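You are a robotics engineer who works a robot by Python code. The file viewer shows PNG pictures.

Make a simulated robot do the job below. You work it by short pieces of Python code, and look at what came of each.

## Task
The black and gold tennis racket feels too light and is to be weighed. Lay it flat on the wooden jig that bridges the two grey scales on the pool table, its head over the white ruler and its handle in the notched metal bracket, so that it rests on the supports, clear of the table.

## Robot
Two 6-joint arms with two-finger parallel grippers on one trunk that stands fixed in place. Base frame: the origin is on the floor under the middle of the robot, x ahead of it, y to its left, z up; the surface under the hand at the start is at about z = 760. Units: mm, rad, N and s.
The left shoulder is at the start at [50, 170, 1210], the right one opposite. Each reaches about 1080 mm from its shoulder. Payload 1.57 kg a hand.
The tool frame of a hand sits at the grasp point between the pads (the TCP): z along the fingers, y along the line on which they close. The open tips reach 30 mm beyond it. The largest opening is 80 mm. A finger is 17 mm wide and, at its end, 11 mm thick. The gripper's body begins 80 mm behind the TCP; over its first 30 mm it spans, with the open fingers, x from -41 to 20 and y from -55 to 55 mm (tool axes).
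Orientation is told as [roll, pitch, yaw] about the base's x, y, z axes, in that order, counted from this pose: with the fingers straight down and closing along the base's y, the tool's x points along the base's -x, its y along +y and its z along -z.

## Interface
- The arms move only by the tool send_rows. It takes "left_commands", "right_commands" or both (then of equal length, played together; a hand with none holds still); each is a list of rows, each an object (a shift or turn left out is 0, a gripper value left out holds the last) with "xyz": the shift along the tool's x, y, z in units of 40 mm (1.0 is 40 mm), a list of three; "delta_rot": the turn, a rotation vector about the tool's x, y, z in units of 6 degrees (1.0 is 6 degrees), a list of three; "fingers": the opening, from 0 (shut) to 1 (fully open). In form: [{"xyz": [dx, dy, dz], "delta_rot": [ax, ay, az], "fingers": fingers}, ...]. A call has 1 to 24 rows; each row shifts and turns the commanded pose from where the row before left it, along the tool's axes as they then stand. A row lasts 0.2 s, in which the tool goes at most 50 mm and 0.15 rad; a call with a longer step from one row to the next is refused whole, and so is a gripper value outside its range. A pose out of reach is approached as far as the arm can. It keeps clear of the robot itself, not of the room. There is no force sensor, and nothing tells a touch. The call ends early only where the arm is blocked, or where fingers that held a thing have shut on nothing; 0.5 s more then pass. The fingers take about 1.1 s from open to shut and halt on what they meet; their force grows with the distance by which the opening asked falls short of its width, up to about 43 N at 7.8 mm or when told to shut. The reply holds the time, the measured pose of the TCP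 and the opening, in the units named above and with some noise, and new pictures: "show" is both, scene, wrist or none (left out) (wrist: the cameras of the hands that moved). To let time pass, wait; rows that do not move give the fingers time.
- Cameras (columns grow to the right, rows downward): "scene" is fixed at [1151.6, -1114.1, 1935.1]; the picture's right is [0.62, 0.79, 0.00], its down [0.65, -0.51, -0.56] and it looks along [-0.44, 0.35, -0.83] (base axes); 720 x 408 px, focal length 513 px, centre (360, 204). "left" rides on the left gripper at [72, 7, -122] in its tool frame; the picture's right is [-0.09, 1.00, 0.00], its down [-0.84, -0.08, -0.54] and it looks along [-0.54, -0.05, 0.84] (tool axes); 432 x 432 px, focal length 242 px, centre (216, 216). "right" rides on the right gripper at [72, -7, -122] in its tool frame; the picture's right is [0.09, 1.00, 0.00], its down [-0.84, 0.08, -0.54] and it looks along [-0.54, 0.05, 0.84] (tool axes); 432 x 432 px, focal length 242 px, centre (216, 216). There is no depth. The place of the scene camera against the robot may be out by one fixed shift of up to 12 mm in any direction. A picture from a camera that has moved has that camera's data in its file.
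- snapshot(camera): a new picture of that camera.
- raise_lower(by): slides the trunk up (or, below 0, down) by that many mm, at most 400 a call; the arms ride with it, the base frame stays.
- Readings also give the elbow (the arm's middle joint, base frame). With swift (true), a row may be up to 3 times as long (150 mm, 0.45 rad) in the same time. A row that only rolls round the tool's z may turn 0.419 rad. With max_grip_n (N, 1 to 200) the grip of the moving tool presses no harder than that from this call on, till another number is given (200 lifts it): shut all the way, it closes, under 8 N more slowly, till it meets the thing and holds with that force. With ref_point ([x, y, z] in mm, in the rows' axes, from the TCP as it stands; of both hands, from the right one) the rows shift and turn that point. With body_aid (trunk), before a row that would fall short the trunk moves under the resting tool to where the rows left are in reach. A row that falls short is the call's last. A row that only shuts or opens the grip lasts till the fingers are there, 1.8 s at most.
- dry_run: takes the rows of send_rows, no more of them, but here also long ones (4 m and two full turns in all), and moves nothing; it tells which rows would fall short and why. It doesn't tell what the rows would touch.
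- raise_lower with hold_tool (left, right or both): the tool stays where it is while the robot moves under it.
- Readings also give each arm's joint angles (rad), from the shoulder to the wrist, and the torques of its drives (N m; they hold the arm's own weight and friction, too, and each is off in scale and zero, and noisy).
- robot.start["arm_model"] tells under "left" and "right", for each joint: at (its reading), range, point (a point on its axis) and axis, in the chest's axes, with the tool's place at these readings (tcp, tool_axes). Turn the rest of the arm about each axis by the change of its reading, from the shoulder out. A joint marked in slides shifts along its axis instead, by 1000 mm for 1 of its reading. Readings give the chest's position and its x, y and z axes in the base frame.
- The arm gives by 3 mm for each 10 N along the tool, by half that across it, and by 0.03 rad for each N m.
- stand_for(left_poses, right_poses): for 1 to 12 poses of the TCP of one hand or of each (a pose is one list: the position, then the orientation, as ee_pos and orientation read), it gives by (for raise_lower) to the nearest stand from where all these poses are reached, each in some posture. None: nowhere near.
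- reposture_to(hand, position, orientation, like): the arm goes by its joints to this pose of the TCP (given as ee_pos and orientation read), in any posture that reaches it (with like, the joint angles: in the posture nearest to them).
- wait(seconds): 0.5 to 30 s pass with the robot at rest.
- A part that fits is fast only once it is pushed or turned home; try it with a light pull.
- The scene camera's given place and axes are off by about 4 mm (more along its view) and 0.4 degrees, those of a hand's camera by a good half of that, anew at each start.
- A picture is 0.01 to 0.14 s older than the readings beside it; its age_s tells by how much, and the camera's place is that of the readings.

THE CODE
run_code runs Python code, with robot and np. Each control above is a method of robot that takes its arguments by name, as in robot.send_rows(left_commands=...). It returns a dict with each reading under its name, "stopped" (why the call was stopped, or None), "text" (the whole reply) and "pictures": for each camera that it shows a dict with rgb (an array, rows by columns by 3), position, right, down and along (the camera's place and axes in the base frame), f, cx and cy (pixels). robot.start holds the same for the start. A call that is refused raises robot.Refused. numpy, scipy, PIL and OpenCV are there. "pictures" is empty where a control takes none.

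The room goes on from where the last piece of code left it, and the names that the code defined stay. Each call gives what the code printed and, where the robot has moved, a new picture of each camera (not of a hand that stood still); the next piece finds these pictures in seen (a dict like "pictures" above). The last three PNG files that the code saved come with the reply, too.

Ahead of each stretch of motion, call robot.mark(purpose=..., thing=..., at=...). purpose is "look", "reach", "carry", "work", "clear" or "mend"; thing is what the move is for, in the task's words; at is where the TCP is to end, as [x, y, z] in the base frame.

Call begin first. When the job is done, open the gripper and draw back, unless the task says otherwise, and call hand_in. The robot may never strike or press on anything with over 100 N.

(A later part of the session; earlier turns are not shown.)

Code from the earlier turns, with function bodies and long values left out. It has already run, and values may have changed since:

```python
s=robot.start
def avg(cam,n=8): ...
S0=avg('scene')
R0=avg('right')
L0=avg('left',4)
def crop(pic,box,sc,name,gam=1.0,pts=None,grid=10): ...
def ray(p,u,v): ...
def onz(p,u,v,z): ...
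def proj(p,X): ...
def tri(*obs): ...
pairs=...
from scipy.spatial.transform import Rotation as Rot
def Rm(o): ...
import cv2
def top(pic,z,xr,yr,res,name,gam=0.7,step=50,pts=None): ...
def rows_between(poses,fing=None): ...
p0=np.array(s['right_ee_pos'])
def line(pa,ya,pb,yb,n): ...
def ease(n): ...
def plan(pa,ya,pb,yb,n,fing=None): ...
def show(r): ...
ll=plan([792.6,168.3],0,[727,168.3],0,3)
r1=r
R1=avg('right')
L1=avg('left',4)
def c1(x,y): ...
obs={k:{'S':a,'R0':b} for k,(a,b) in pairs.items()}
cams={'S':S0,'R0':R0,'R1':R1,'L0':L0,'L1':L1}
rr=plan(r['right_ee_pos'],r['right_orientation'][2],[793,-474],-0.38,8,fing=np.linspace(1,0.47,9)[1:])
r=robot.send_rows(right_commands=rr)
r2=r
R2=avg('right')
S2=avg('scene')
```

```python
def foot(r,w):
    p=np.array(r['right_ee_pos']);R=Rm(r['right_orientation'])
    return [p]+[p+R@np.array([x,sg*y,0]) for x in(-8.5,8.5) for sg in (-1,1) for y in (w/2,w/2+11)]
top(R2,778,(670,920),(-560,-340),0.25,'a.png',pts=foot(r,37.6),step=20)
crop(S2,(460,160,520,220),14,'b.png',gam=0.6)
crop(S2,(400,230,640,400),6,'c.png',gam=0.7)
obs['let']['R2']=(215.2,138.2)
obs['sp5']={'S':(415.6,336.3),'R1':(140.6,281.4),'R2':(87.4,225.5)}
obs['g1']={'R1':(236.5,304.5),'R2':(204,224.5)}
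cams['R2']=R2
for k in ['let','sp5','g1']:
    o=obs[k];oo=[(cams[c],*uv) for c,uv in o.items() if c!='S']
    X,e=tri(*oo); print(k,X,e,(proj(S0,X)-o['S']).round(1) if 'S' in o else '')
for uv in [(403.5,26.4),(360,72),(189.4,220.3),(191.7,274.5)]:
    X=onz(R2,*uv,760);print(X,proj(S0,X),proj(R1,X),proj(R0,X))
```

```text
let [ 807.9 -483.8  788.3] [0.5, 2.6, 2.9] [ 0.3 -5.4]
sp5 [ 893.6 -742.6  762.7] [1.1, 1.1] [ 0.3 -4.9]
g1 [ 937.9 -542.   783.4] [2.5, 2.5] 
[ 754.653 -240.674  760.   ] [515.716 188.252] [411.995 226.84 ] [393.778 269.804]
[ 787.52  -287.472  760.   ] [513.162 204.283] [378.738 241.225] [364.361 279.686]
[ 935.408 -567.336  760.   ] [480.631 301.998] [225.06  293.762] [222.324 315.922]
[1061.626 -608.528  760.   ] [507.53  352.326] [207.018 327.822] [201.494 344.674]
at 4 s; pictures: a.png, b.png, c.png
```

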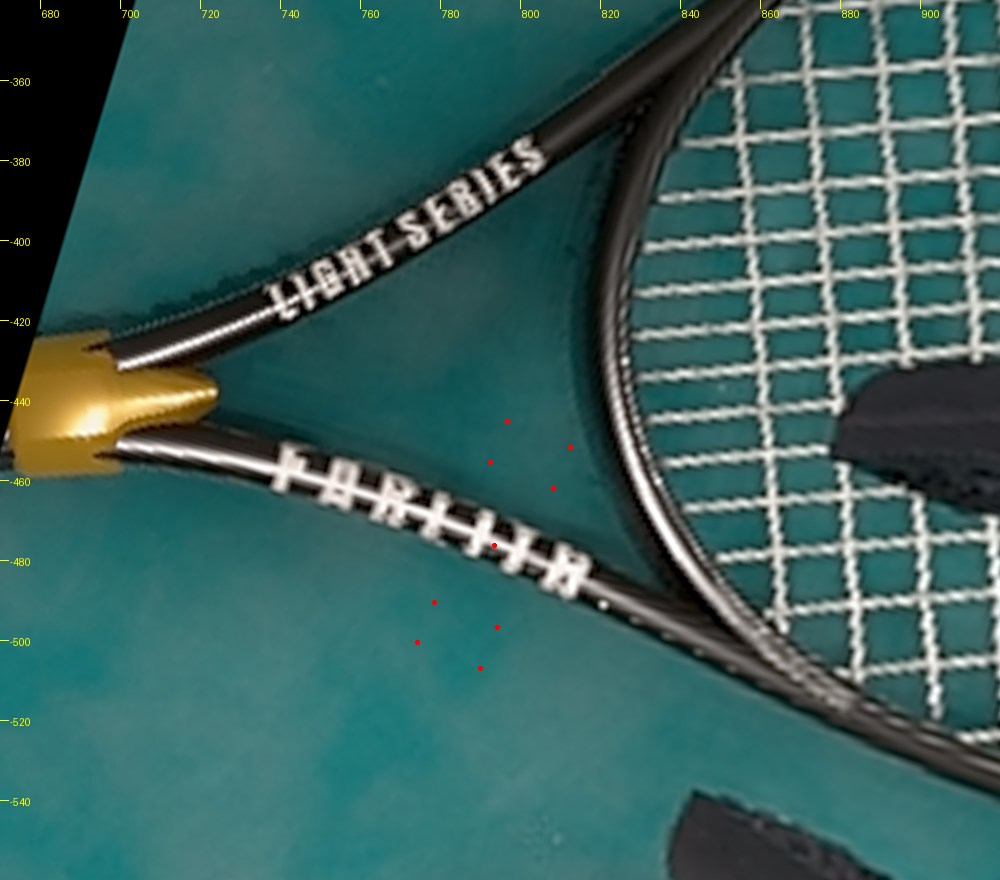

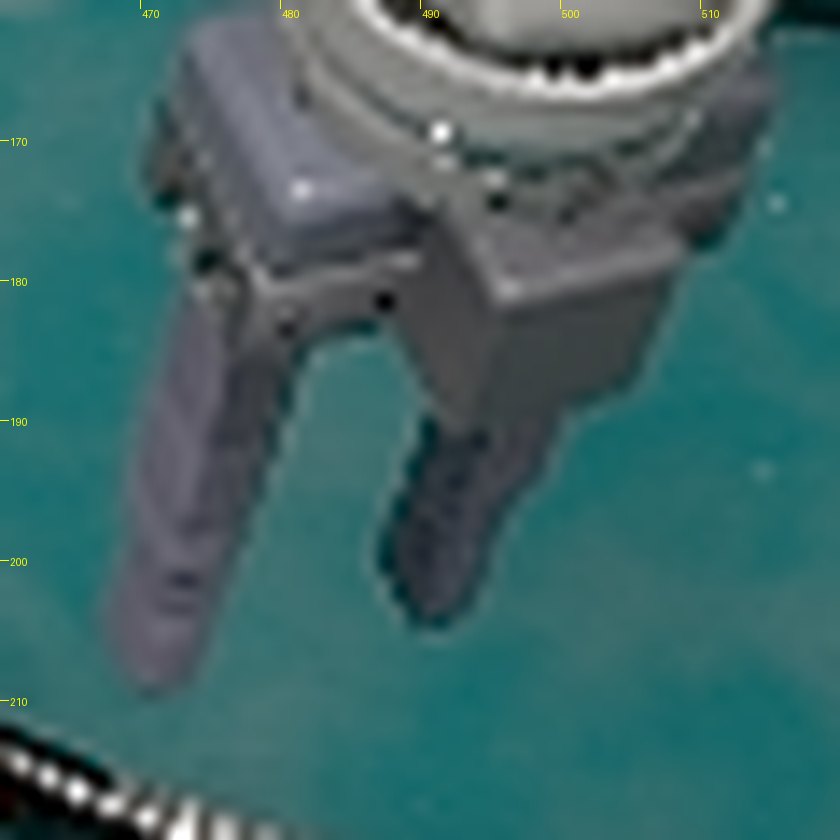

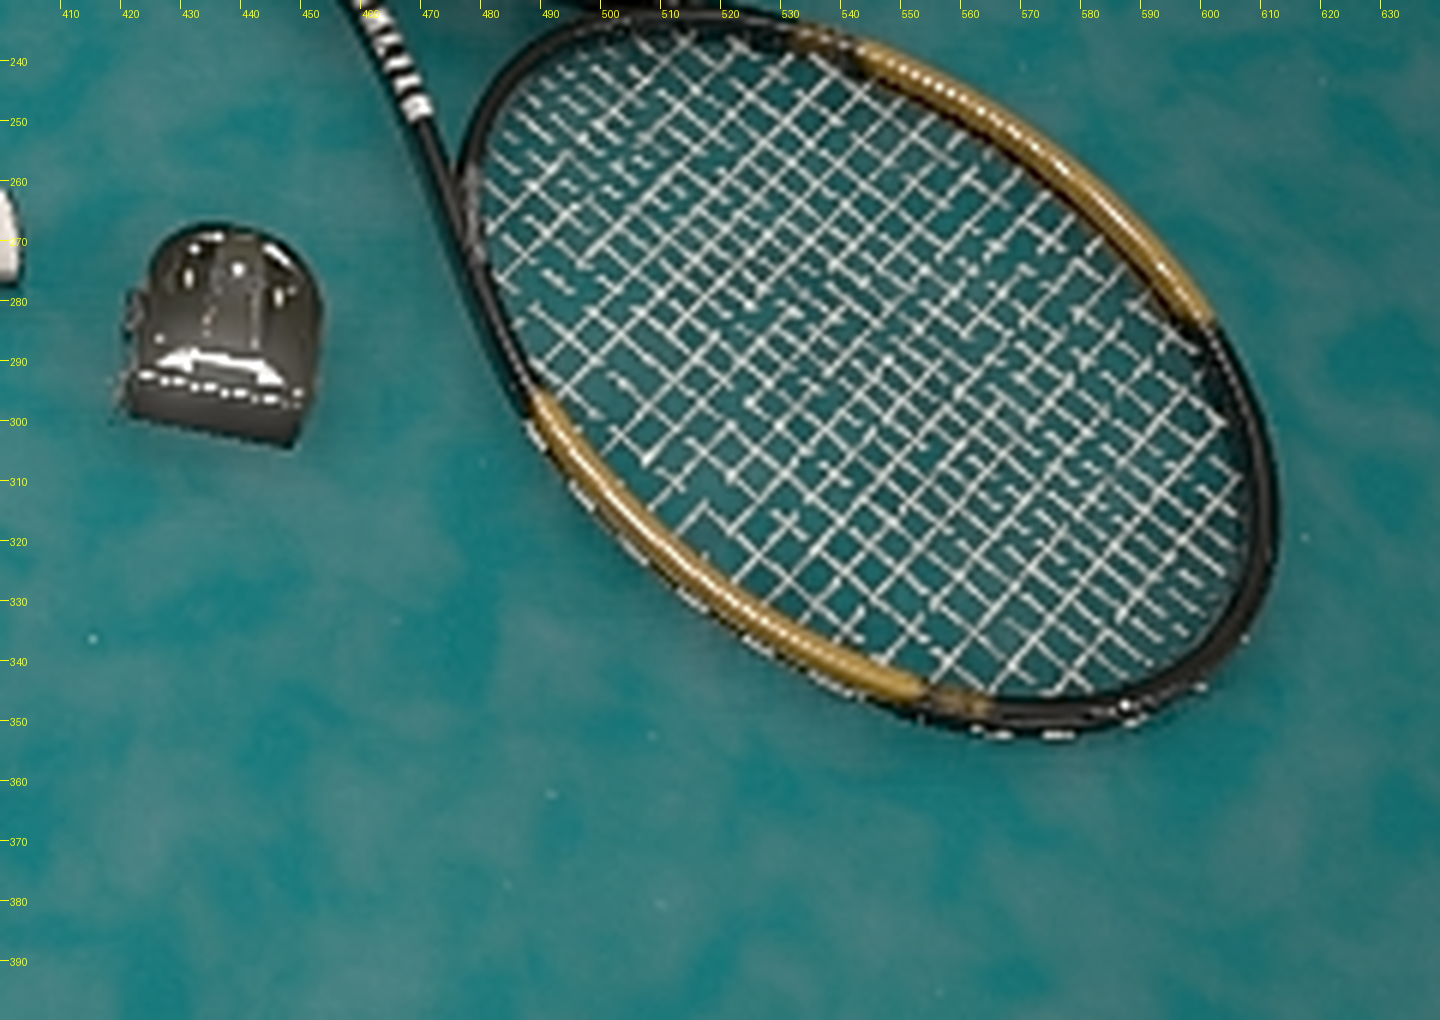

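```python
robot.mark(purpose='reach',thing='black and gold tennis racket',at=[793,-475,794])
r=robot.raise_lower(by=-150);show(r)
r3=r
R3=avg('right');S3=avg('scene');L3=avg('left',4)
crop(R3,(0,0,432,432),3,'a.png',grid=50,gam=0.7)
top(R3,780,(670,920),(-560,-340),0.25,'b.png',pts=foot(r,37.6),step=20)
crop(R2,(180,0,380,200),6,'c.png',gam=0.7)
```

```text
None {'time': 6.0, 'right_ee_pos': [793.9, -476.6, 838.2], 'right_orientation': [-0.001, 0.001, -0.382], 'right_width': 37.6, 'right_joint angles': [0.391, 0.0, 0.192, 0.209, 0.0, -1.571, -0.009], 'right_joint torques': [0.06, 0.03, -0.19, 0.14, 0.0, -0.02, 0.02], 'left_ee_pos': [729.1, 169.1, 837.8], 'chest position': [1.6, -0.5, 1059.4]}
at 6 s; pictures: scene, right, left, a.png, b.png, c.png
```

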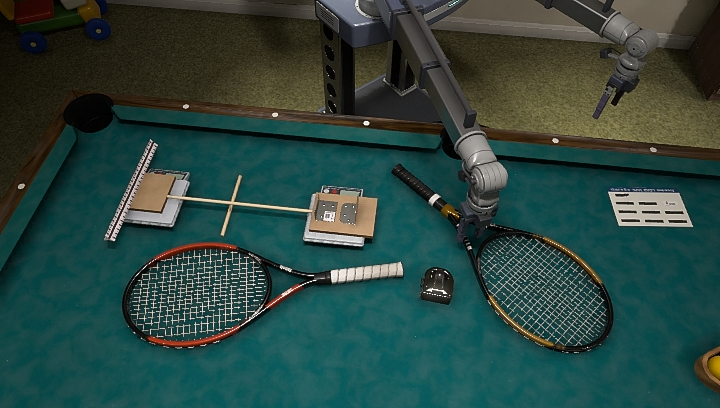

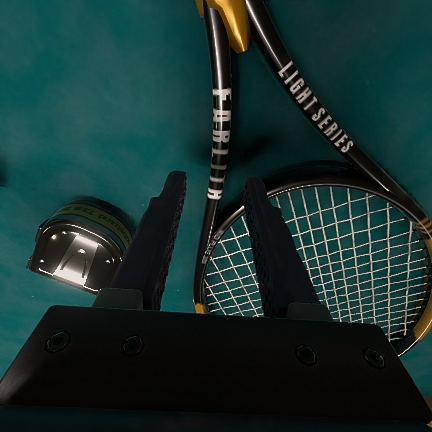

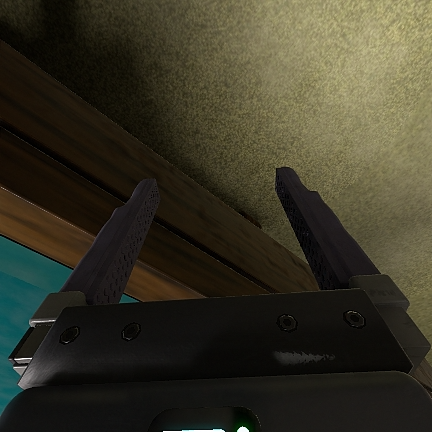

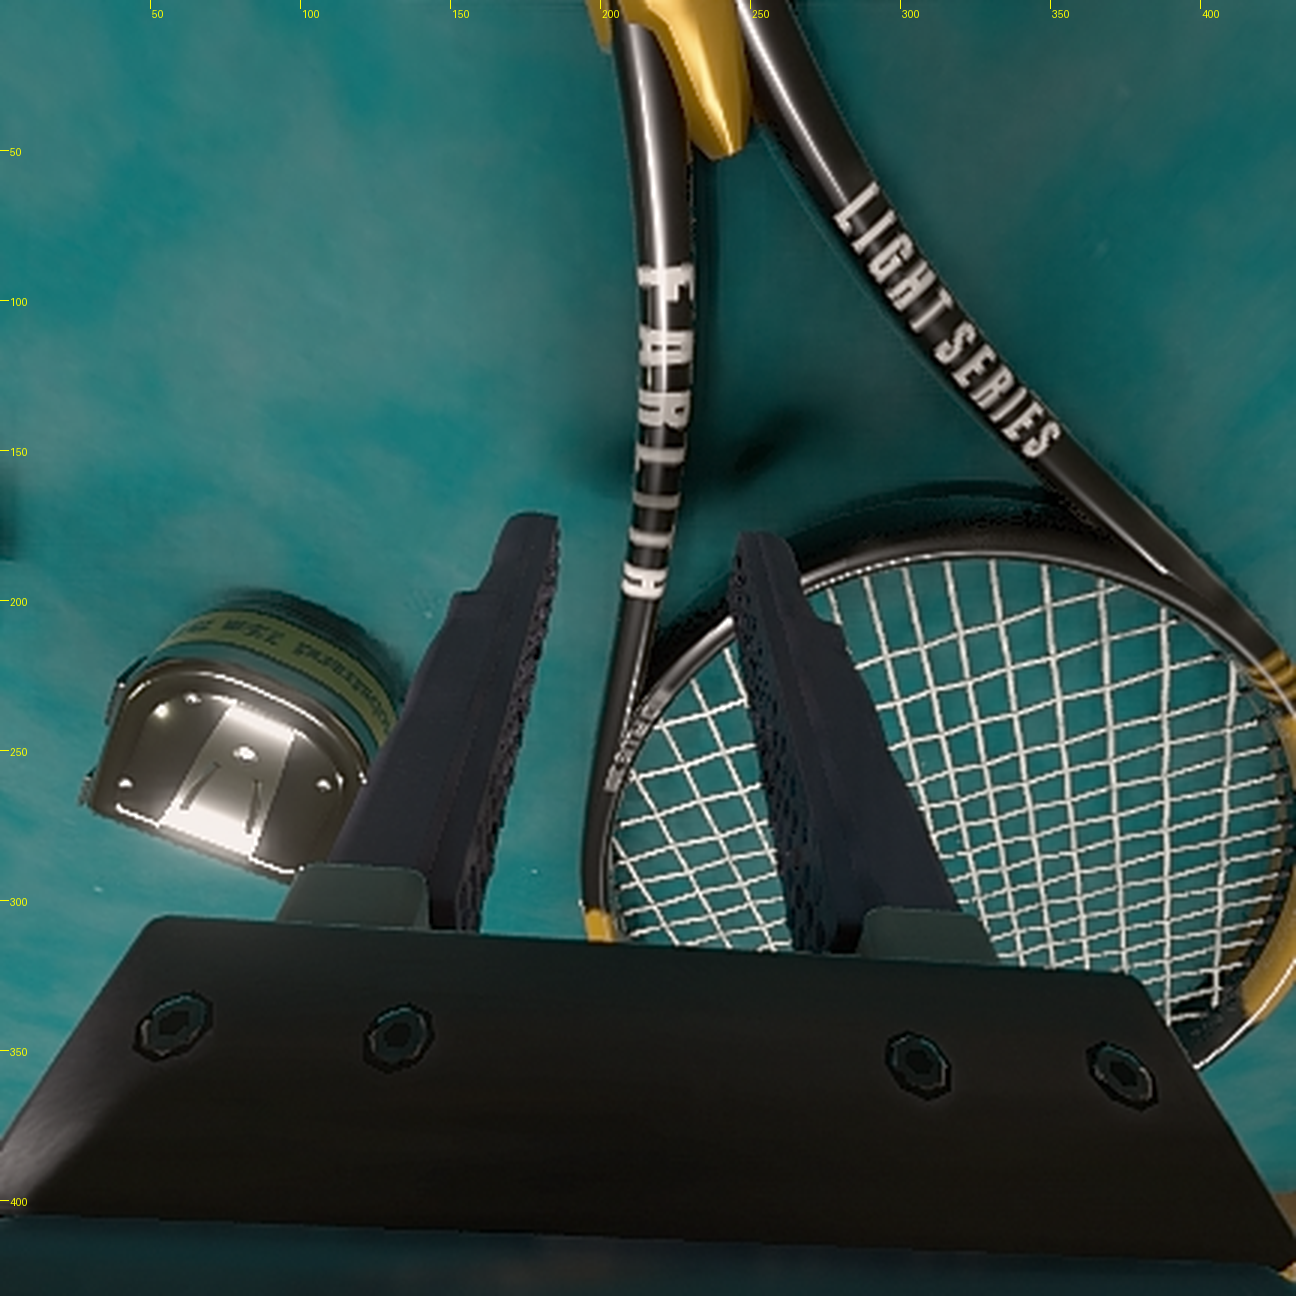

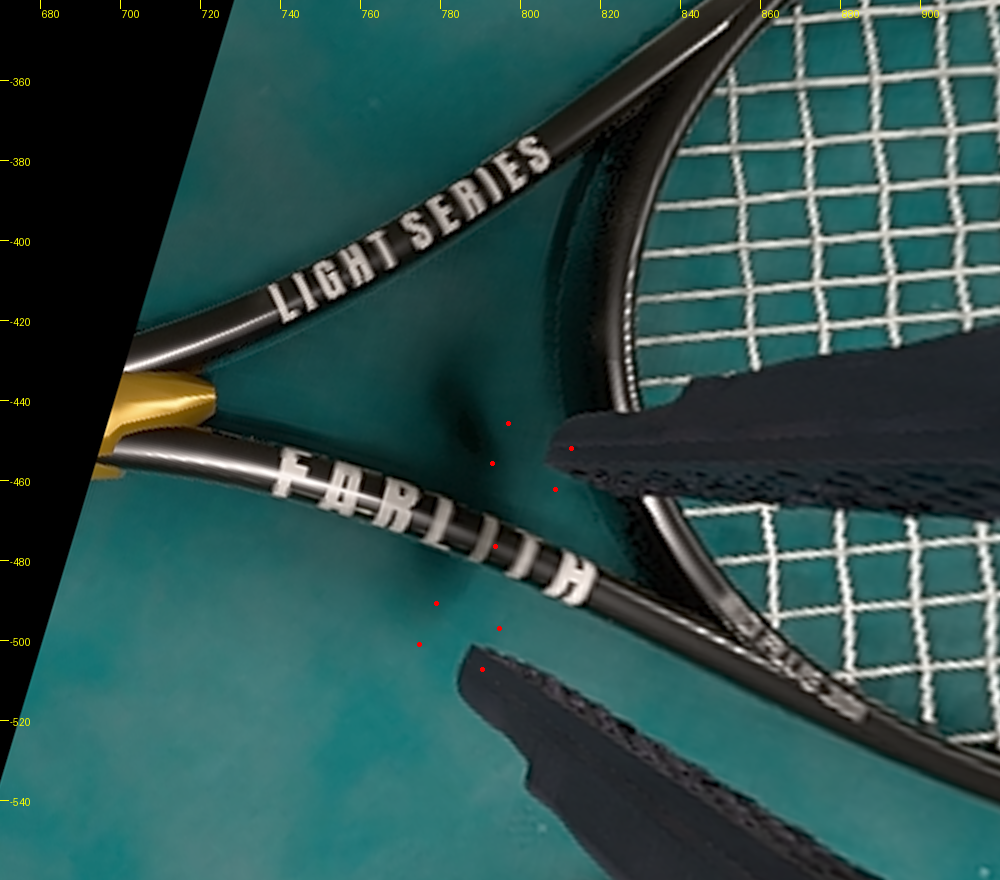

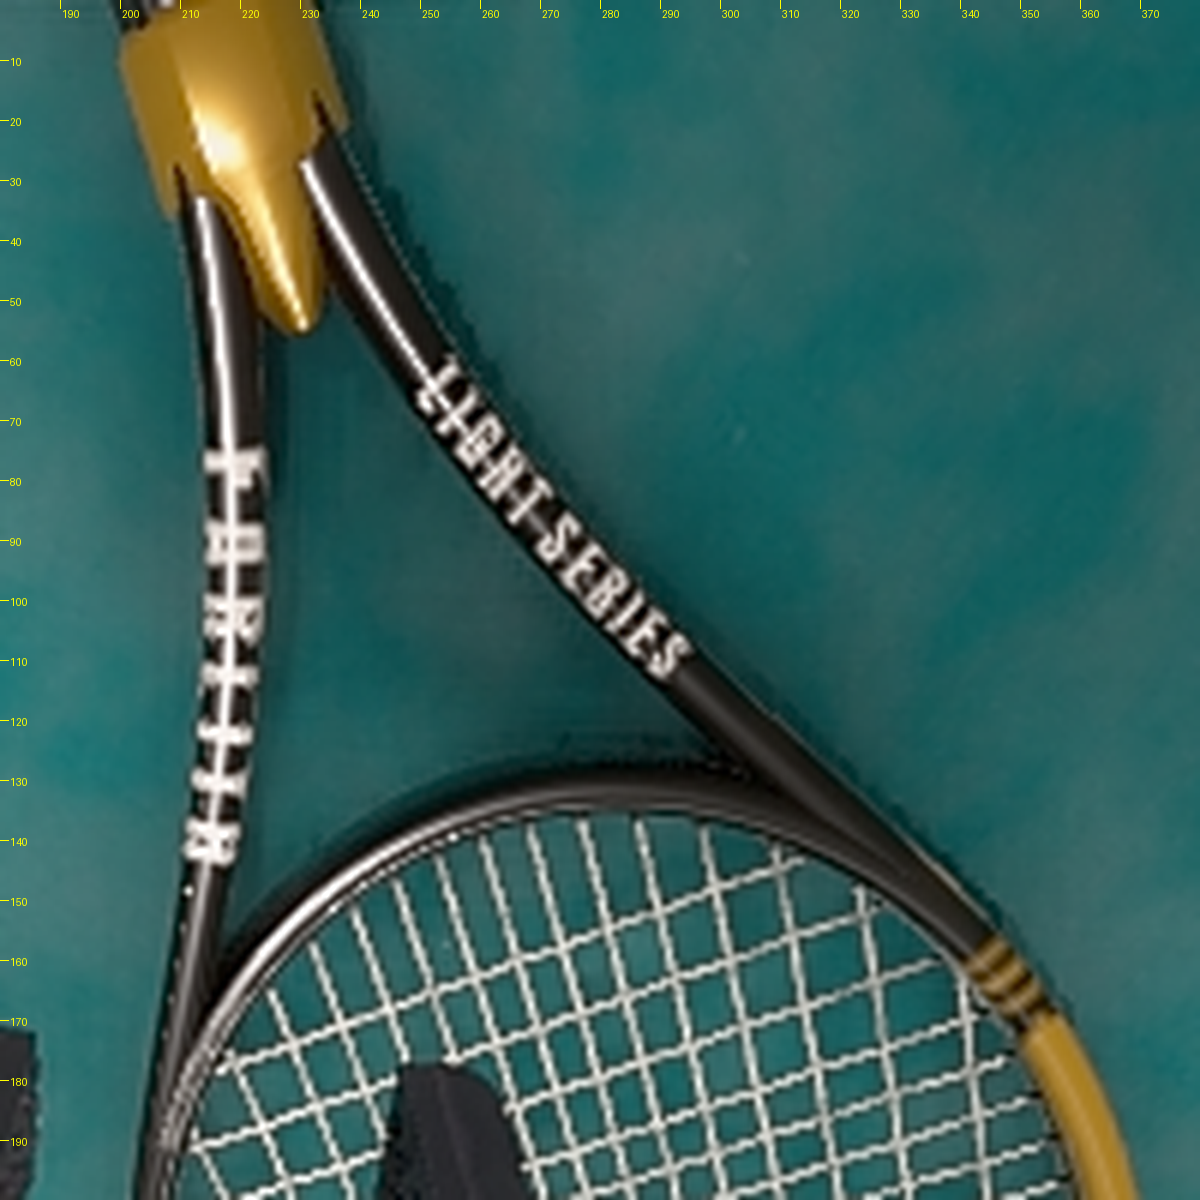

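```python
from scipy.optimize import least_squares
cams['R3']=R3
obs['let']['R2']=(215.3,140.3);obs['let']['R3']=(214.8,194.5)
obs['sp5']['R3']=(32.8,296.2)
obs['sp6']={'S':(480.5,307),'R2':(189.4,220.3),'R3':(178.3,290.4)}
obs['sp7']={'S':(514.4,193.5),'R2':(403.5,26.4)}
obs['sp8']={'R2':(303.2,72.3),'R3':(367.3,82.3)}
obs['sp9']={'S':(508.6,352.5),'R2':(191.7,274.5)}
del obs['sp9']
obs['g1']['R3']=(198.8,303.2);obs['g1']['S']=(490,295)
obs['F']={'S':(458.3,225.2),'R0':(293,268),'R2':(219,77.3),'R3':(221.5,93.5)}
obs['cr1']={'R2':(298.9,147.3),'R3':(367.8,197)}
obs['cr2']={'R2':(312.2,154.6),'R3':(388.7,210)}
obs['cr3']={'R2':(289.3,150.6),'R3':(350.7,203)}
obs['cr4']={'R2':(272.6,156.7),'R3':(319.7,212.7)}
obs['card1']['S']=(679.3,192.3)
hand={'R0':s,'R1':r1,'R2':r2,'R3':r3,'L0':s,'L1':r1}
keys=[k for k in obs if k not in('sb2',)]
X0=np.array([tri(*[(cams[c],*uv) for c,uv in obs[k].items()])[0] for k in keys])
views=['R0','R1','R2','R3','L0','L1']
def camR(p): return np.array([p['right'],p['down'],p['along']]).T
def corr(p,g,e=None):
    R=Rot.from_matrix(camR(p)).as_matrix();q=dict(p)
    t=g[:3].copy();w=g[3:6].copy()
    if e is not None: t+=e[:3];w+=e[3:]
    q['position']=p['position']+R@t;R=R@Rot.from_rotvec(w).as_matrix()
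    q['right'],q['down'],q['along']=R.T; q['f']=p['f']*(1+g[6]);q['k']=g[7];return q
def proj(p,X):
    d=np.array(X,float)-p['position']; z=d@p['along'];a=d@p['right']/z;b=d@p['down']/z;m=1+p.get('k',0)*(a*a+b*b)
    return np.array([p['cx']+p['f']*a*m,p['cy']+p['f']*b*m])
def ray(p,u,v):
    a0=(u-p['cx'])/p['f'];b0=(v-p['cy'])/p['f'];a,b=a0,b0
    for i in range(8):
        m=1+p.get('k',0)*(a*a+b*b);a,b=a0/m,b0/m
    d=p['along']+p['right']*a+p['down']*b
    return np.array(p['position'],float),d/np.linalg.norm(d)
def tp(r,h,v): return np.array(r[h+'_ee_pos'])+Rm(r[h+'_orientation'])@np.array(v)
tips=[(tp(s,'right',[8.5,42,30]),(365.2,147.8)),(tp(s,'right',[-8.5,42,30]),(369.5,151.8)),(tp(s,'left',[8.5,42,30]),(652,77.3)),(tp(s,'left',[-8.5,42,30]),(657,80.3))]
def unpack(x):
    G={'S':x[0:8],'R':x[8:16],'L':x[16:24]};E=x[24:24+6*len(views)].reshape(-1,6)
    C={'S':corr(S0,G['S'])}
    for i,v in enumerate(views): C[v]=corr(cams[v],G[v[0]],E[i])
    n=24+6*len(views)
    return G,E,C,x[n],x[n+1],x[n+2:].reshape(-1,3)
def res(x,sf,sk):
    G,E,C,zt,zb,X=unpack(x);o=[]
    for k,P in zip(keys,X):
        for c,uv in obs[k].items(): o+=list((proj(C[c],P)-uv)/0.5)
        if k.startswith('sp'): o.append((P[2]-zt)/0.2)
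        if k.startswith('card'): o.append((P[2]-zt-1)/1)
        if k in('TL','TR','BL','BR'): o.append((P[2]-zb)/0.3)
    for P,uv in tips: o+=list((proj(C['S'],P)-uv)/0.8)
    o+=list(G['S']/[8,8,10,.007,.007,.007,sf,sk])
    for h in 'RL': o+=list(G[h]/[2,2,2.5,.004,.004,.004,sf,sk])
    o+=list((E/[.5,.5,.5,.0015,.0015,.0015]).ravel());o.append((zt-760)/4)
    return np.array(o)
x0=np.concatenate([np.zeros(24+6*len(views)),[760,816],X0.ravel()])
for sf,sk in((1e-4,1e-4),(.01,.03)):
    sol=least_squares(res,x0,args=(sf,sk),loss='soft_l1',x_scale='jac')
    G,E,C,zt,zb,X=unpack(sol.x);print(sol.cost,G,zt,zb)
for k,P in zip(keys,X): print(k,P.round(1),{c:(proj(C[c],P)-uv).round(1).tolist() for c,uv in obs[k].items()})
```

```text
107.8725396610529 {'S': array([ 0.241, -2.277,  4.296,  0.005,  0.002, -0.005,  0.   ,  0.   ]), 'R': array([-0.107, -1.022,  5.569, -0.001,  0.004, -0.002, -0.   ,  0.   ]), 'L': array([-1.366,  0.527, -0.613, -0.   , -0.002,  0.001, -0.   , -0.   ])} 758.5886267761404 811.7921971877522
105.38231048854792 {'S': array([-2.031, -1.487,  0.717,  0.006,  0.003, -0.005, -0.   ,  0.011]), 'R': array([ 0.711, -0.459,  4.407,  0.001,  0.003, -0.002, -0.004,  0.011]), 'L': array([-1.549,  0.618,  0.003, -0.   , -0.002,  0.001,  0.002, -0.004])} 758.2989503451445 811.2723464834312
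TL [ 441.8 -701.1  811.3] {'S': [0.4, 0.2], 'R0': [-0.1, -0.1]}
TR [ 558.3 -583.9  811.3] {'S': [-0.1, 0.1], 'R0': [0.0, -0.4], 'R1': [0.0, 0.2]}
BR [ 642.5 -667.6  811.3] {'S': [0.1, 0.0], 'R0': [-0.0, -0.0]}
BL [ 525.4 -784.4  811.2] {'S': [-0.1, -0.1], 'R0': [0.3, 0.4], 'R1': [-0.2, -0.2]}
s1 [ 488.4 -711.1  811.1] {'S': [-0.2, -0.1], 'R0': [-0.2, 0.1], 'R1': [0.2, -0.1]}
s2 [ 505.3 -693.9  811.8] {'S': [-0.2, -0.3], 'R0': [-0.1, -0.2], 'R1': [0.1, 0.2]}
s3 [ 514.6 -736.7  812.5] {'S': [0.0, 0.0], 'R0': [-0.1, 0.0], 'R1': [0.1, -0.0]}
s4 [ 528.1 -667.2  812.5] {'S': [0.0, 0.1], 'R0': [-0.0, 0.1], 'R1': [0.0, -0.1]}
s5 [ 540.4 -652.3  812.4] {'S': [-0.3, -0.0], 'R0': [-0.1, 0.0], 'R1': [0.1, 0.0]}
s6 [ 547.5 -686.6  811.6] {'S': [-0.2, -0.1], 'R0': [-0.2, -0.0], 'R1': [0.2, 0.1]}
s7 [ 566.6 -688.5  812.7] {'S': [-0.1, -0.1], 'R0': [-0.0, -0.2], 'R1': [0.1, 0.2]}
red [ 451.2 -649.5  780.9] {'S': [-0.0, 0.0], 'R0': [0.0, 0.0]}
grey [ 435.6 -665.7  780.4] {'S': [0.0, 0.0], 'R0': [-0.0, -0.0]}
d1 [ 408.3 -659.5  772.5] {'S': [-0.0, -0.0], 'R0': [0.0, 0.0]}
d2 [ 488.1 -576.5  770.7] {'S': [0.2, 0.2], 'R0': [-0.1, 0.2], 'R1': [0.0, -0.3]}
sp1 [ 572.6 -511.3  758.3] {'S': [0.5, 0.1], 'R0': [-0.1, -0.2], 'R1': [-0.0, -0.0]}
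sp2 [ 545.9 -405.4  758.3] {'S': [0.0, -0.2], 'R0': [-0.0, -0.2], 'R1': [0.0, 0.2]}
sp3 [ 579.6 -364.3  758.3] {'R0': [0.4, 0.1], 'R1': [-0.3, -0.0]}
sp4 [ 619.8 -397.9  758.3] {'R0': [-0.0, 0.2], 'R1': [0.0, -0.2]}
let [ 810.7 -482.5  784.9] {'S': [0.2, -0.1], 'R0': [-0.0, 0.4], 'R1': [-0.0, -0.0], 'R2': [-0.9, 0.7], 'R3': [0.2, -0.6]}
nb1 [ 469.1 -710.9  809.9] {'R0': [-0.1, 0.0], 'R1': [0.1, -0.0]}
nb2 [ 514.5 -756.   810.6] {'R0': [0.2, -0.1], 'R1': [-0.2, 0.1]}
nn1 [ 479.  -721.4  835.6] {'R0': [-0.0, 0.0], 'R1': [0.0, -0.0]}
nn2 [ 504.4 -746.3  835.2] {'R0': [0.5, -0.3], 'R1': [-0.3, 0.2]}
nt2 [ 511.8 -754.3  849. ] {'R0': [-0.3, 0.2], 'R1': [0.2, -0.2]}
sb1 [ 541.5 -636.9  811.2] {'R0': [0.1, -0.0], 'R1': [-0.1, 0.0]}
st2 [ 585.1 -680.2  862.1] {'R0': [-0.2, 0.1], 'R1': [0.2, -0.1]}
dot1 [713.  -35.1 801. ] {'S': [0.1, 0.0], 'L0': [-0.1, 0.1], 'L1': [0.1, -0.1]}
dot2 [909.7 160.8 801. ] {'S': [0.2, -0.0], 'L0': [-0.1, -0.0], 'L1': [0.0, -0.1]}
card1 [1033.7  134.2  755.7] {'S': [-0.8, -1.6], 'L0': [0.2, 1.6], 'L1': [-0.2, 0.2]}
card2 [1127.8   53.5  759.9] {'S': [0.4, 0.2], 'L0': [-0.1, -0.9]}
sp5 [ 895.2 -740.2  758.3] {'S': [0.0, 0.1], 'R1': [-0.1, -0.4], 'R2': [-0.1, -0.2], 'R3': [0.1, 0.2]}
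g1 [ 934.5 -538.1  784.7] {'R1': [1.4, -0.0], 'R2': [-0.6, 0.2], 'R3': [0.1, -0.1], 'S': [-0.2, 0.2]}
sp6 [ 936.8 -566.2  758.3] {'S': [-0.4, -0.1], 'R2': [-0.3, 0.5], 'R3': [0.4, -0.2]}
sp7 [ 756.  -243.1  758.3] {'S': [0.2, 0.2], 'R2': [-0.0, -0.1]}
sp8 [ 769.4 -356.4  758.3] {'R2': [-0.8, 1.2], 'R3': [0.3, -0.3]}
F [ 743.3 -457.8  785.3] {'S': [-0.0, -0.1], 'R0': [-0.4, 0.2], 'R2': [-0.8, 1.1], 'R3': [0.4, -0.4]}
cr1 [ 829.1 -380.9  812.1] {'R2': [1.0, -9.4], 'R3': [-0.3, 0.3]}
cr2 [ 844.3 -366.4  811.8] {'R2': [0.8, -8.0], 'R3': [-0.3, 0.3]}
cr3 [ 854.9 -376.9  779. ] {'R2': [8.3, -1.6], 'R3': [-0.4, 0.4]}
cr4 [ 858.9 -401.8  776.8] {'R2': [6.9, -0.5], 'R3': [-0.4, 0.2]}
at 6 s; pictures: none, as the robot has not moved
```

```python
def patch(pic,c,h,res):
    g=np.arange(-h,h+1e-6,res);Xg,Yg=np.meshgrid(c[0]+g,c[1]+g)
    uv=proj(pic,np.stack([Xg,Yg,np.full_like(Xg,c[2])],-1))
    return cv2.remap(np.asarray(pic['rgb'],np.float32)[...,0],(uv[0]-.5).astype(np.float32),(uv[1]-.5).astype(np.float32),cv2.INTER_CUBIC)
def match(pa,pb,c,h=10,m=5,res=.25):
    a=patch(pa,c,h,res);b=patch(pb,c,h+m,res);M=cv2.matchTemplate(b,a,cv2.TM_CCOEFF_NORMED);j,i=np.unravel_index(M.argmax(),M.shape)
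    return proj(pa,c),proj(pb,np.array(c)+[i*res-m,j*res-m,0]),M.max()
for k in['cr1','cr2','cr3','cr4','card1']: obs.pop(k,None)
for i,c in enumerate([(855,-400,773),(875,-372,773),(890,-405,773),(925,-345,773),(885,-487,773),(918,-505,773),(960,-370,773),(1000,-335,773),(750,-411,783),(793,-385,783)]):
    a,b,q=match(R2,R3,c);print(c,q)
    if q>0.7: obs['m%d'%i]={'R2':a,'R3':b}
keys=[k for k in obs if k not in('sb2',)]
X0=np.array([tri(*[(cams[c],*uv) for c,uv in obs[k].items()])[0] for k in keys])
x0=np.concatenate([np.zeros(24+6*len(views)),[760,816],X0.ravel()])
for sf,sk in((.01,.03),(1e-4,1e-4)):
    sol=least_squares(res,x0,args=(sf,sk),loss='soft_l1',x_scale='jac')
    G,E,C,zt,zb,X=unpack(sol.x);print(sol.cost,G,zt,zb)
    cov=np.linalg.inv(sol.jac.T@sol.jac);n=24+6*len(views);print(np.sqrt(np.diag(cov))[n:n+5])
print(E)
PT=dict(zip(keys,X))
for k,P in zip(keys,X): print(k,P.round(1),max(np.abs(proj(C[c],P)-uv).max() for c,uv in obs[k].items()).round(1))
top(C['R3'],zt+14,(740,860),(-530,-430),0.125,'a.png',pts=foot(r,37.6),step=10)
top(C['R1'],zt+16,(470,740),(-510,-390),0.2,'b.png',step=10,gam=0.5)
top(C['S'],zt+14,(460,1220),(-620,-240),0.5,'c.png',step=50)
```

```text
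(855, -400, 773) 0.9125408
(875, -372, 773) 0.91443765
(890, -405, 773) 0.9088546
(925, -345, 773) 0.919188
(885, -487, 773) 0.9083214
(918, -505, 773) 0.8915752
(960, -370, 773) 0.89460766
(1000, -335, 773) 0.89568925
(750, -411, 783) 0.90235645
(793, -385, 783) 0.9424642
17.063862985917766 {'S': array([-0.025, -3.837,  0.22 ,  0.004,  0.002, -0.005,  0.001,  0.006]), 'R': array([ 0.356, -0.41 ,  3.522, -0.002,  0.002, -0.003,  0.002,  0.005]), 'L': array([-1.081, -0.086,  0.182,  0.001, -0.002,  0.001,  0.001, -0.   ])} 759.9107011431732 812.5404365886259
[1.922 2.055 1.651 1.525 2.072]
17.77510646044836 {'S': array([ 1.207, -4.109,  2.375,  0.004,  0.001, -0.005,  0.   ,  0.   ]), 'R': array([-0.008, -0.776,  4.841, -0.003,  0.002, -0.003,  0.   ,  0.   ]), 'L': array([-1.003, -0.089,  0.008,  0.001, -0.002,  0.001,  0.   , -0.   ])} 759.950277658027 812.6626130300099
[1.902 2.032 1.64  1.466 2.05 ]
[[-0.548  0.27  -0.283 -0.001 -0.001  0.   ]
 [ 0.642 -0.252  0.456  0.001  0.001 -0.   ]
 [-0.396 -0.05   0.048  0.    -0.001 -0.001]
 [ 0.346 -0.007 -0.05  -0.     0.001  0.   ]
 [-0.099  0.095 -0.015 -0.    -0.    -0.   ]
 [ 0.042 -0.101  0.015  0.     0.     0.   ]]
TL [ 442.5 -701.7  812.7] 0.4
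TR [ 559.1 -584.9  812.7] 0.2
BR [ 642.9 -668.   812.7] 0.1
BL [ 525.8 -784.9  812.6] 0.2
s1 [ 489.  -711.5  812.8] 0.3
s2 [ 506.  -694.3  813.2] 0.3
s3 [ 515.2 -737.   814.1] 0.1
s4 [ 529.  -667.8  813.7] 0.2
s5 [ 541.3 -652.9  813.6] 0.2
s6 [ 548.3 -687.   812.8] 0.2
s7 [ 567.4 -688.9  813.8] 0.1
red [ 452.2 -650.3  782.3] 0.0
grey [ 436.5 -666.5  781.7] 0.0
d1 [ 409.1 -660.5  773.6] 0.1
d2 [ 489.1 -577.7  772.2] 0.2
sp1 [ 573.3 -512.8  760. ] 0.5
sp2 [ 546.2 -407.3  759.9] 0.4
sp3 [ 579.7 -366.1  759.9] 0.4
sp4 [ 620.  -399.9  759.9] 0.3
let [ 811.2 -483.3  785.4] 0.3
nb1 [ 469.7 -711.   813.2] 0.1
nb2 [ 514.9 -755.9  813.1] 0.2
nn1 [ 479.4 -721.3  838.6] 0.0
nn2 [ 504.7 -746.2  837.8] 0.4
nt2 [ 512.  -754.   851.5] 0.3
sb1 [ 542.6 -637.6  811.7] 0.1
st2 [ 586.  -680.7  862.2] 0.2
dot1 [712.4 -35.2 799.5] 0.1
dot2 [909.5 161.5 799.5] 0.1
card2 [1128.2   53.8  760.7] 0.2
sp5 [ 895.6 -740.7  760. ] 0.4
g1 [ 934.8 -538.6  785.4] 1.5
sp6 [ 936.5 -566.5  759.9] 0.3
sp7 [ 755.9 -244.9  760. ] 0.1
sp8 [ 769.  -357.8  759.9] 0.1
F [ 743.5 -458.6  786.1] 0.2
m0 [ 855.2 -402.   774.3] 0.1
m1 [ 874.8 -374.2  774. ] 0.0
m2 [ 889.7 -406.7  774.1] 0.1
m3 [ 923.7 -347.6  774.4] 0.0
m4 [ 885.  -487.4  774.3] 0.1
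m5 [ 917.9 -505.2  773.7] 0.1
m6 [ 958.5 -372.   774.2] 0.1
m7 [ 997.8 -337.2  774. ] 0.0
m8 [ 751.6 -413.1  785.1] 0.2
m9 [ 793.6 -387.7  785.9] 0.1
at 6 s; pictures: a.png, b.png, c.png
```

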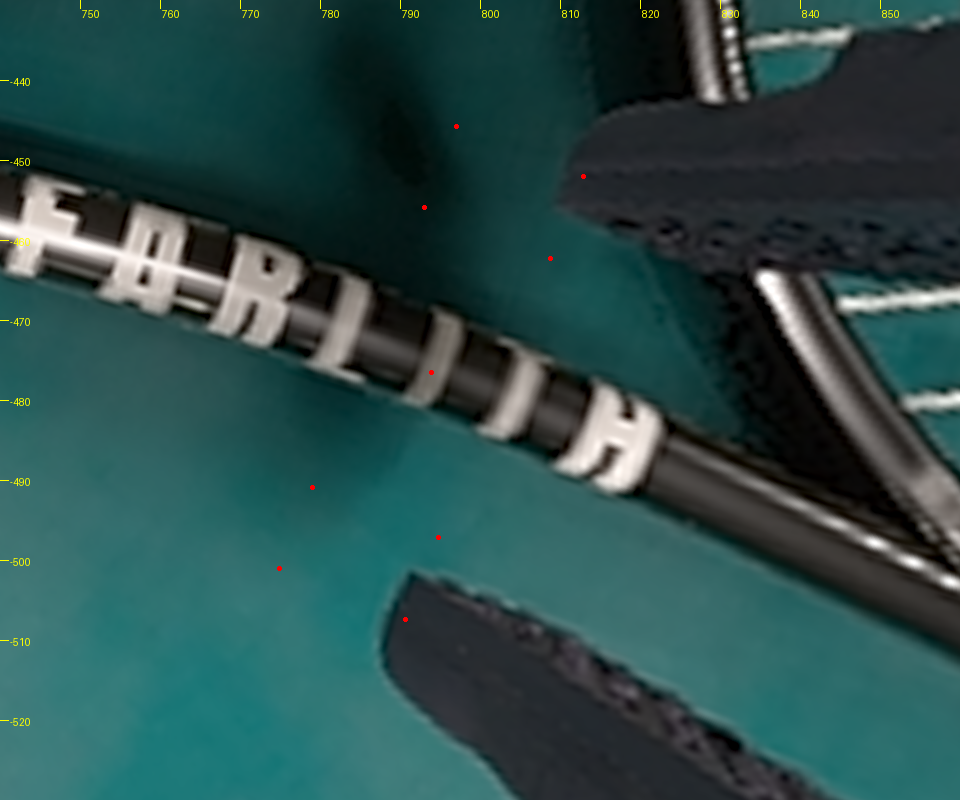

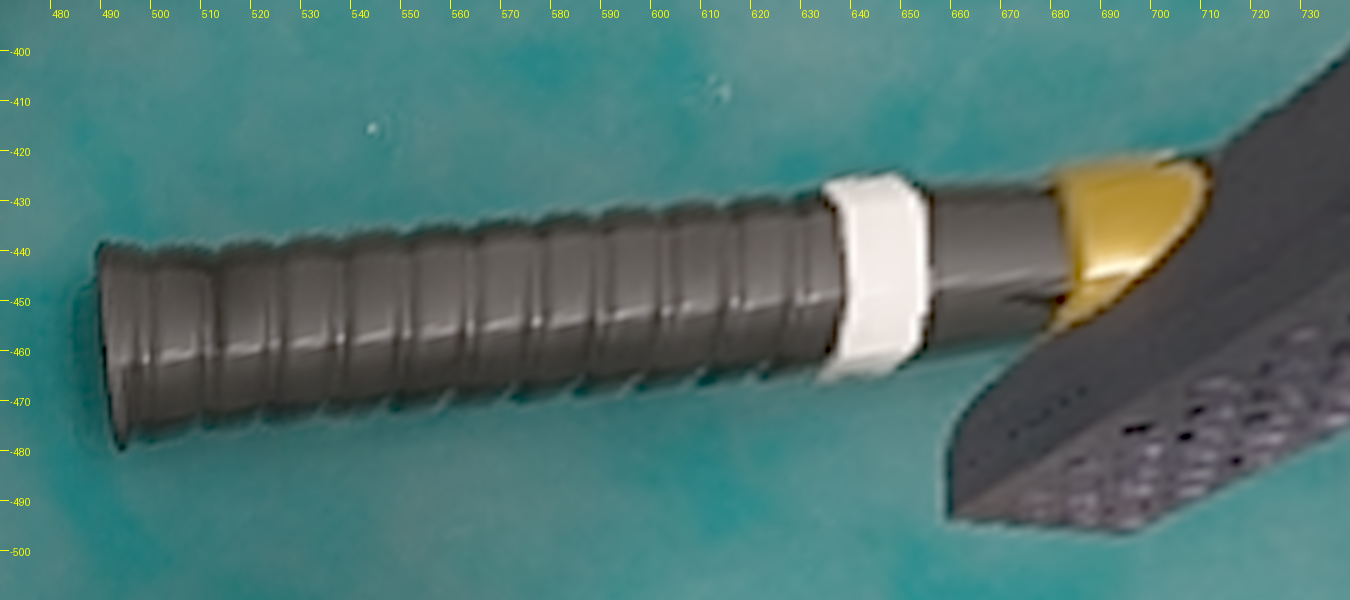

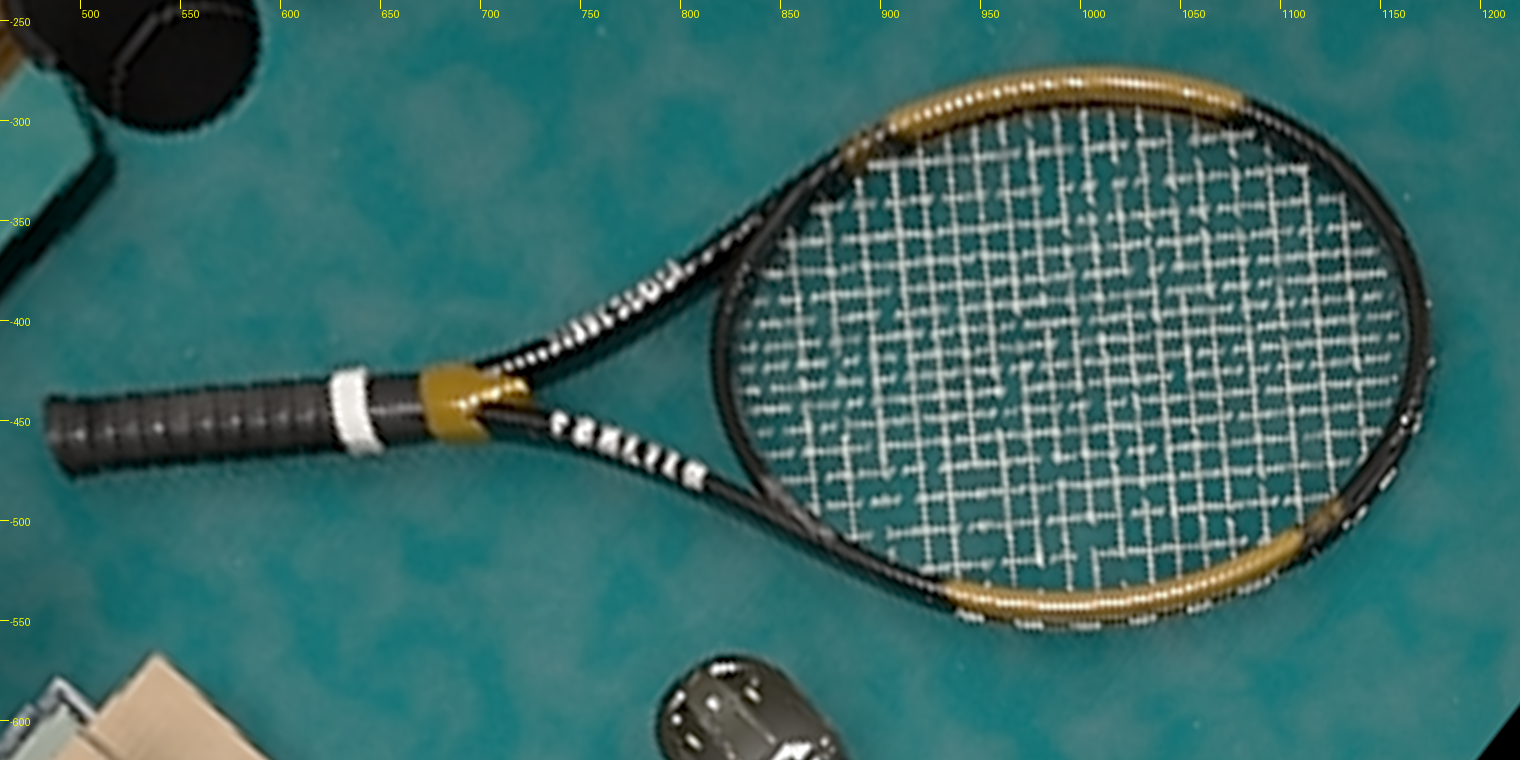

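```python
robot.mark(purpose='reach',thing='black and gold tennis racket',at=[798,-476,794])
r=robot.raise_lower(by=-44.5);show(r)
r4=r;R4=avg('right',4)
if r['stopped'] is None:
    rr=plan(r['right_ee_pos'],r['right_orientation'][2],[797.7,-475.8],-0.37,1,fing=0.3)+[{'fingers':0.0},{'fingers':0.0}]
    r=robot.send_rows(right_commands=rr);show(r)
r5=r;R5=avg('right');S5=avg('scene')
crop(R4,(0,0,432,432),3,'a.png',grid=50,gam=0.7)
crop(R5,(0,0,432,432),3,'b.png',grid=50,gam=0.7)
```

```text
None {'time': 7.2, 'right_ee_pos': [793.3, -476.9, 793.8], 'right_orientation': [0.0, 0.001, -0.382], 'right_width': 37.6, 'right_joint angles': [0.391, 0.0, 0.192, 0.209, 0.002, -1.571, -0.009], 'right_joint torques': [-0.27, 0.03, -0.14, -0.11, 0.0, -0.02, 0.01], 'left_ee_pos': [730.4, 169.3, 794.6], 'chest position': [1.6, -0.6, 1014.9]}
None {'time': 8.4, 'right_ee_pos': [797.1, -475.9, 792.9], 'right_orientation': [-0.002, 0.002, -0.369], 'right_width': 12.2, 'right_joint angles': [0.387, 0.0, 0.195, 0.213, 0.0, -1.571, -0.019], 'right_joint torques': [-0.24, 0.03, 0.04, -0.14, 0.08, -0.02, 0.04], 'left_ee_pos': [730.4, 169.2, 794.6], 'chest position': [1.6, -0.7, 1014.9]}
at 8 s; pictures: scene, right, left, a.png, b.png
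```

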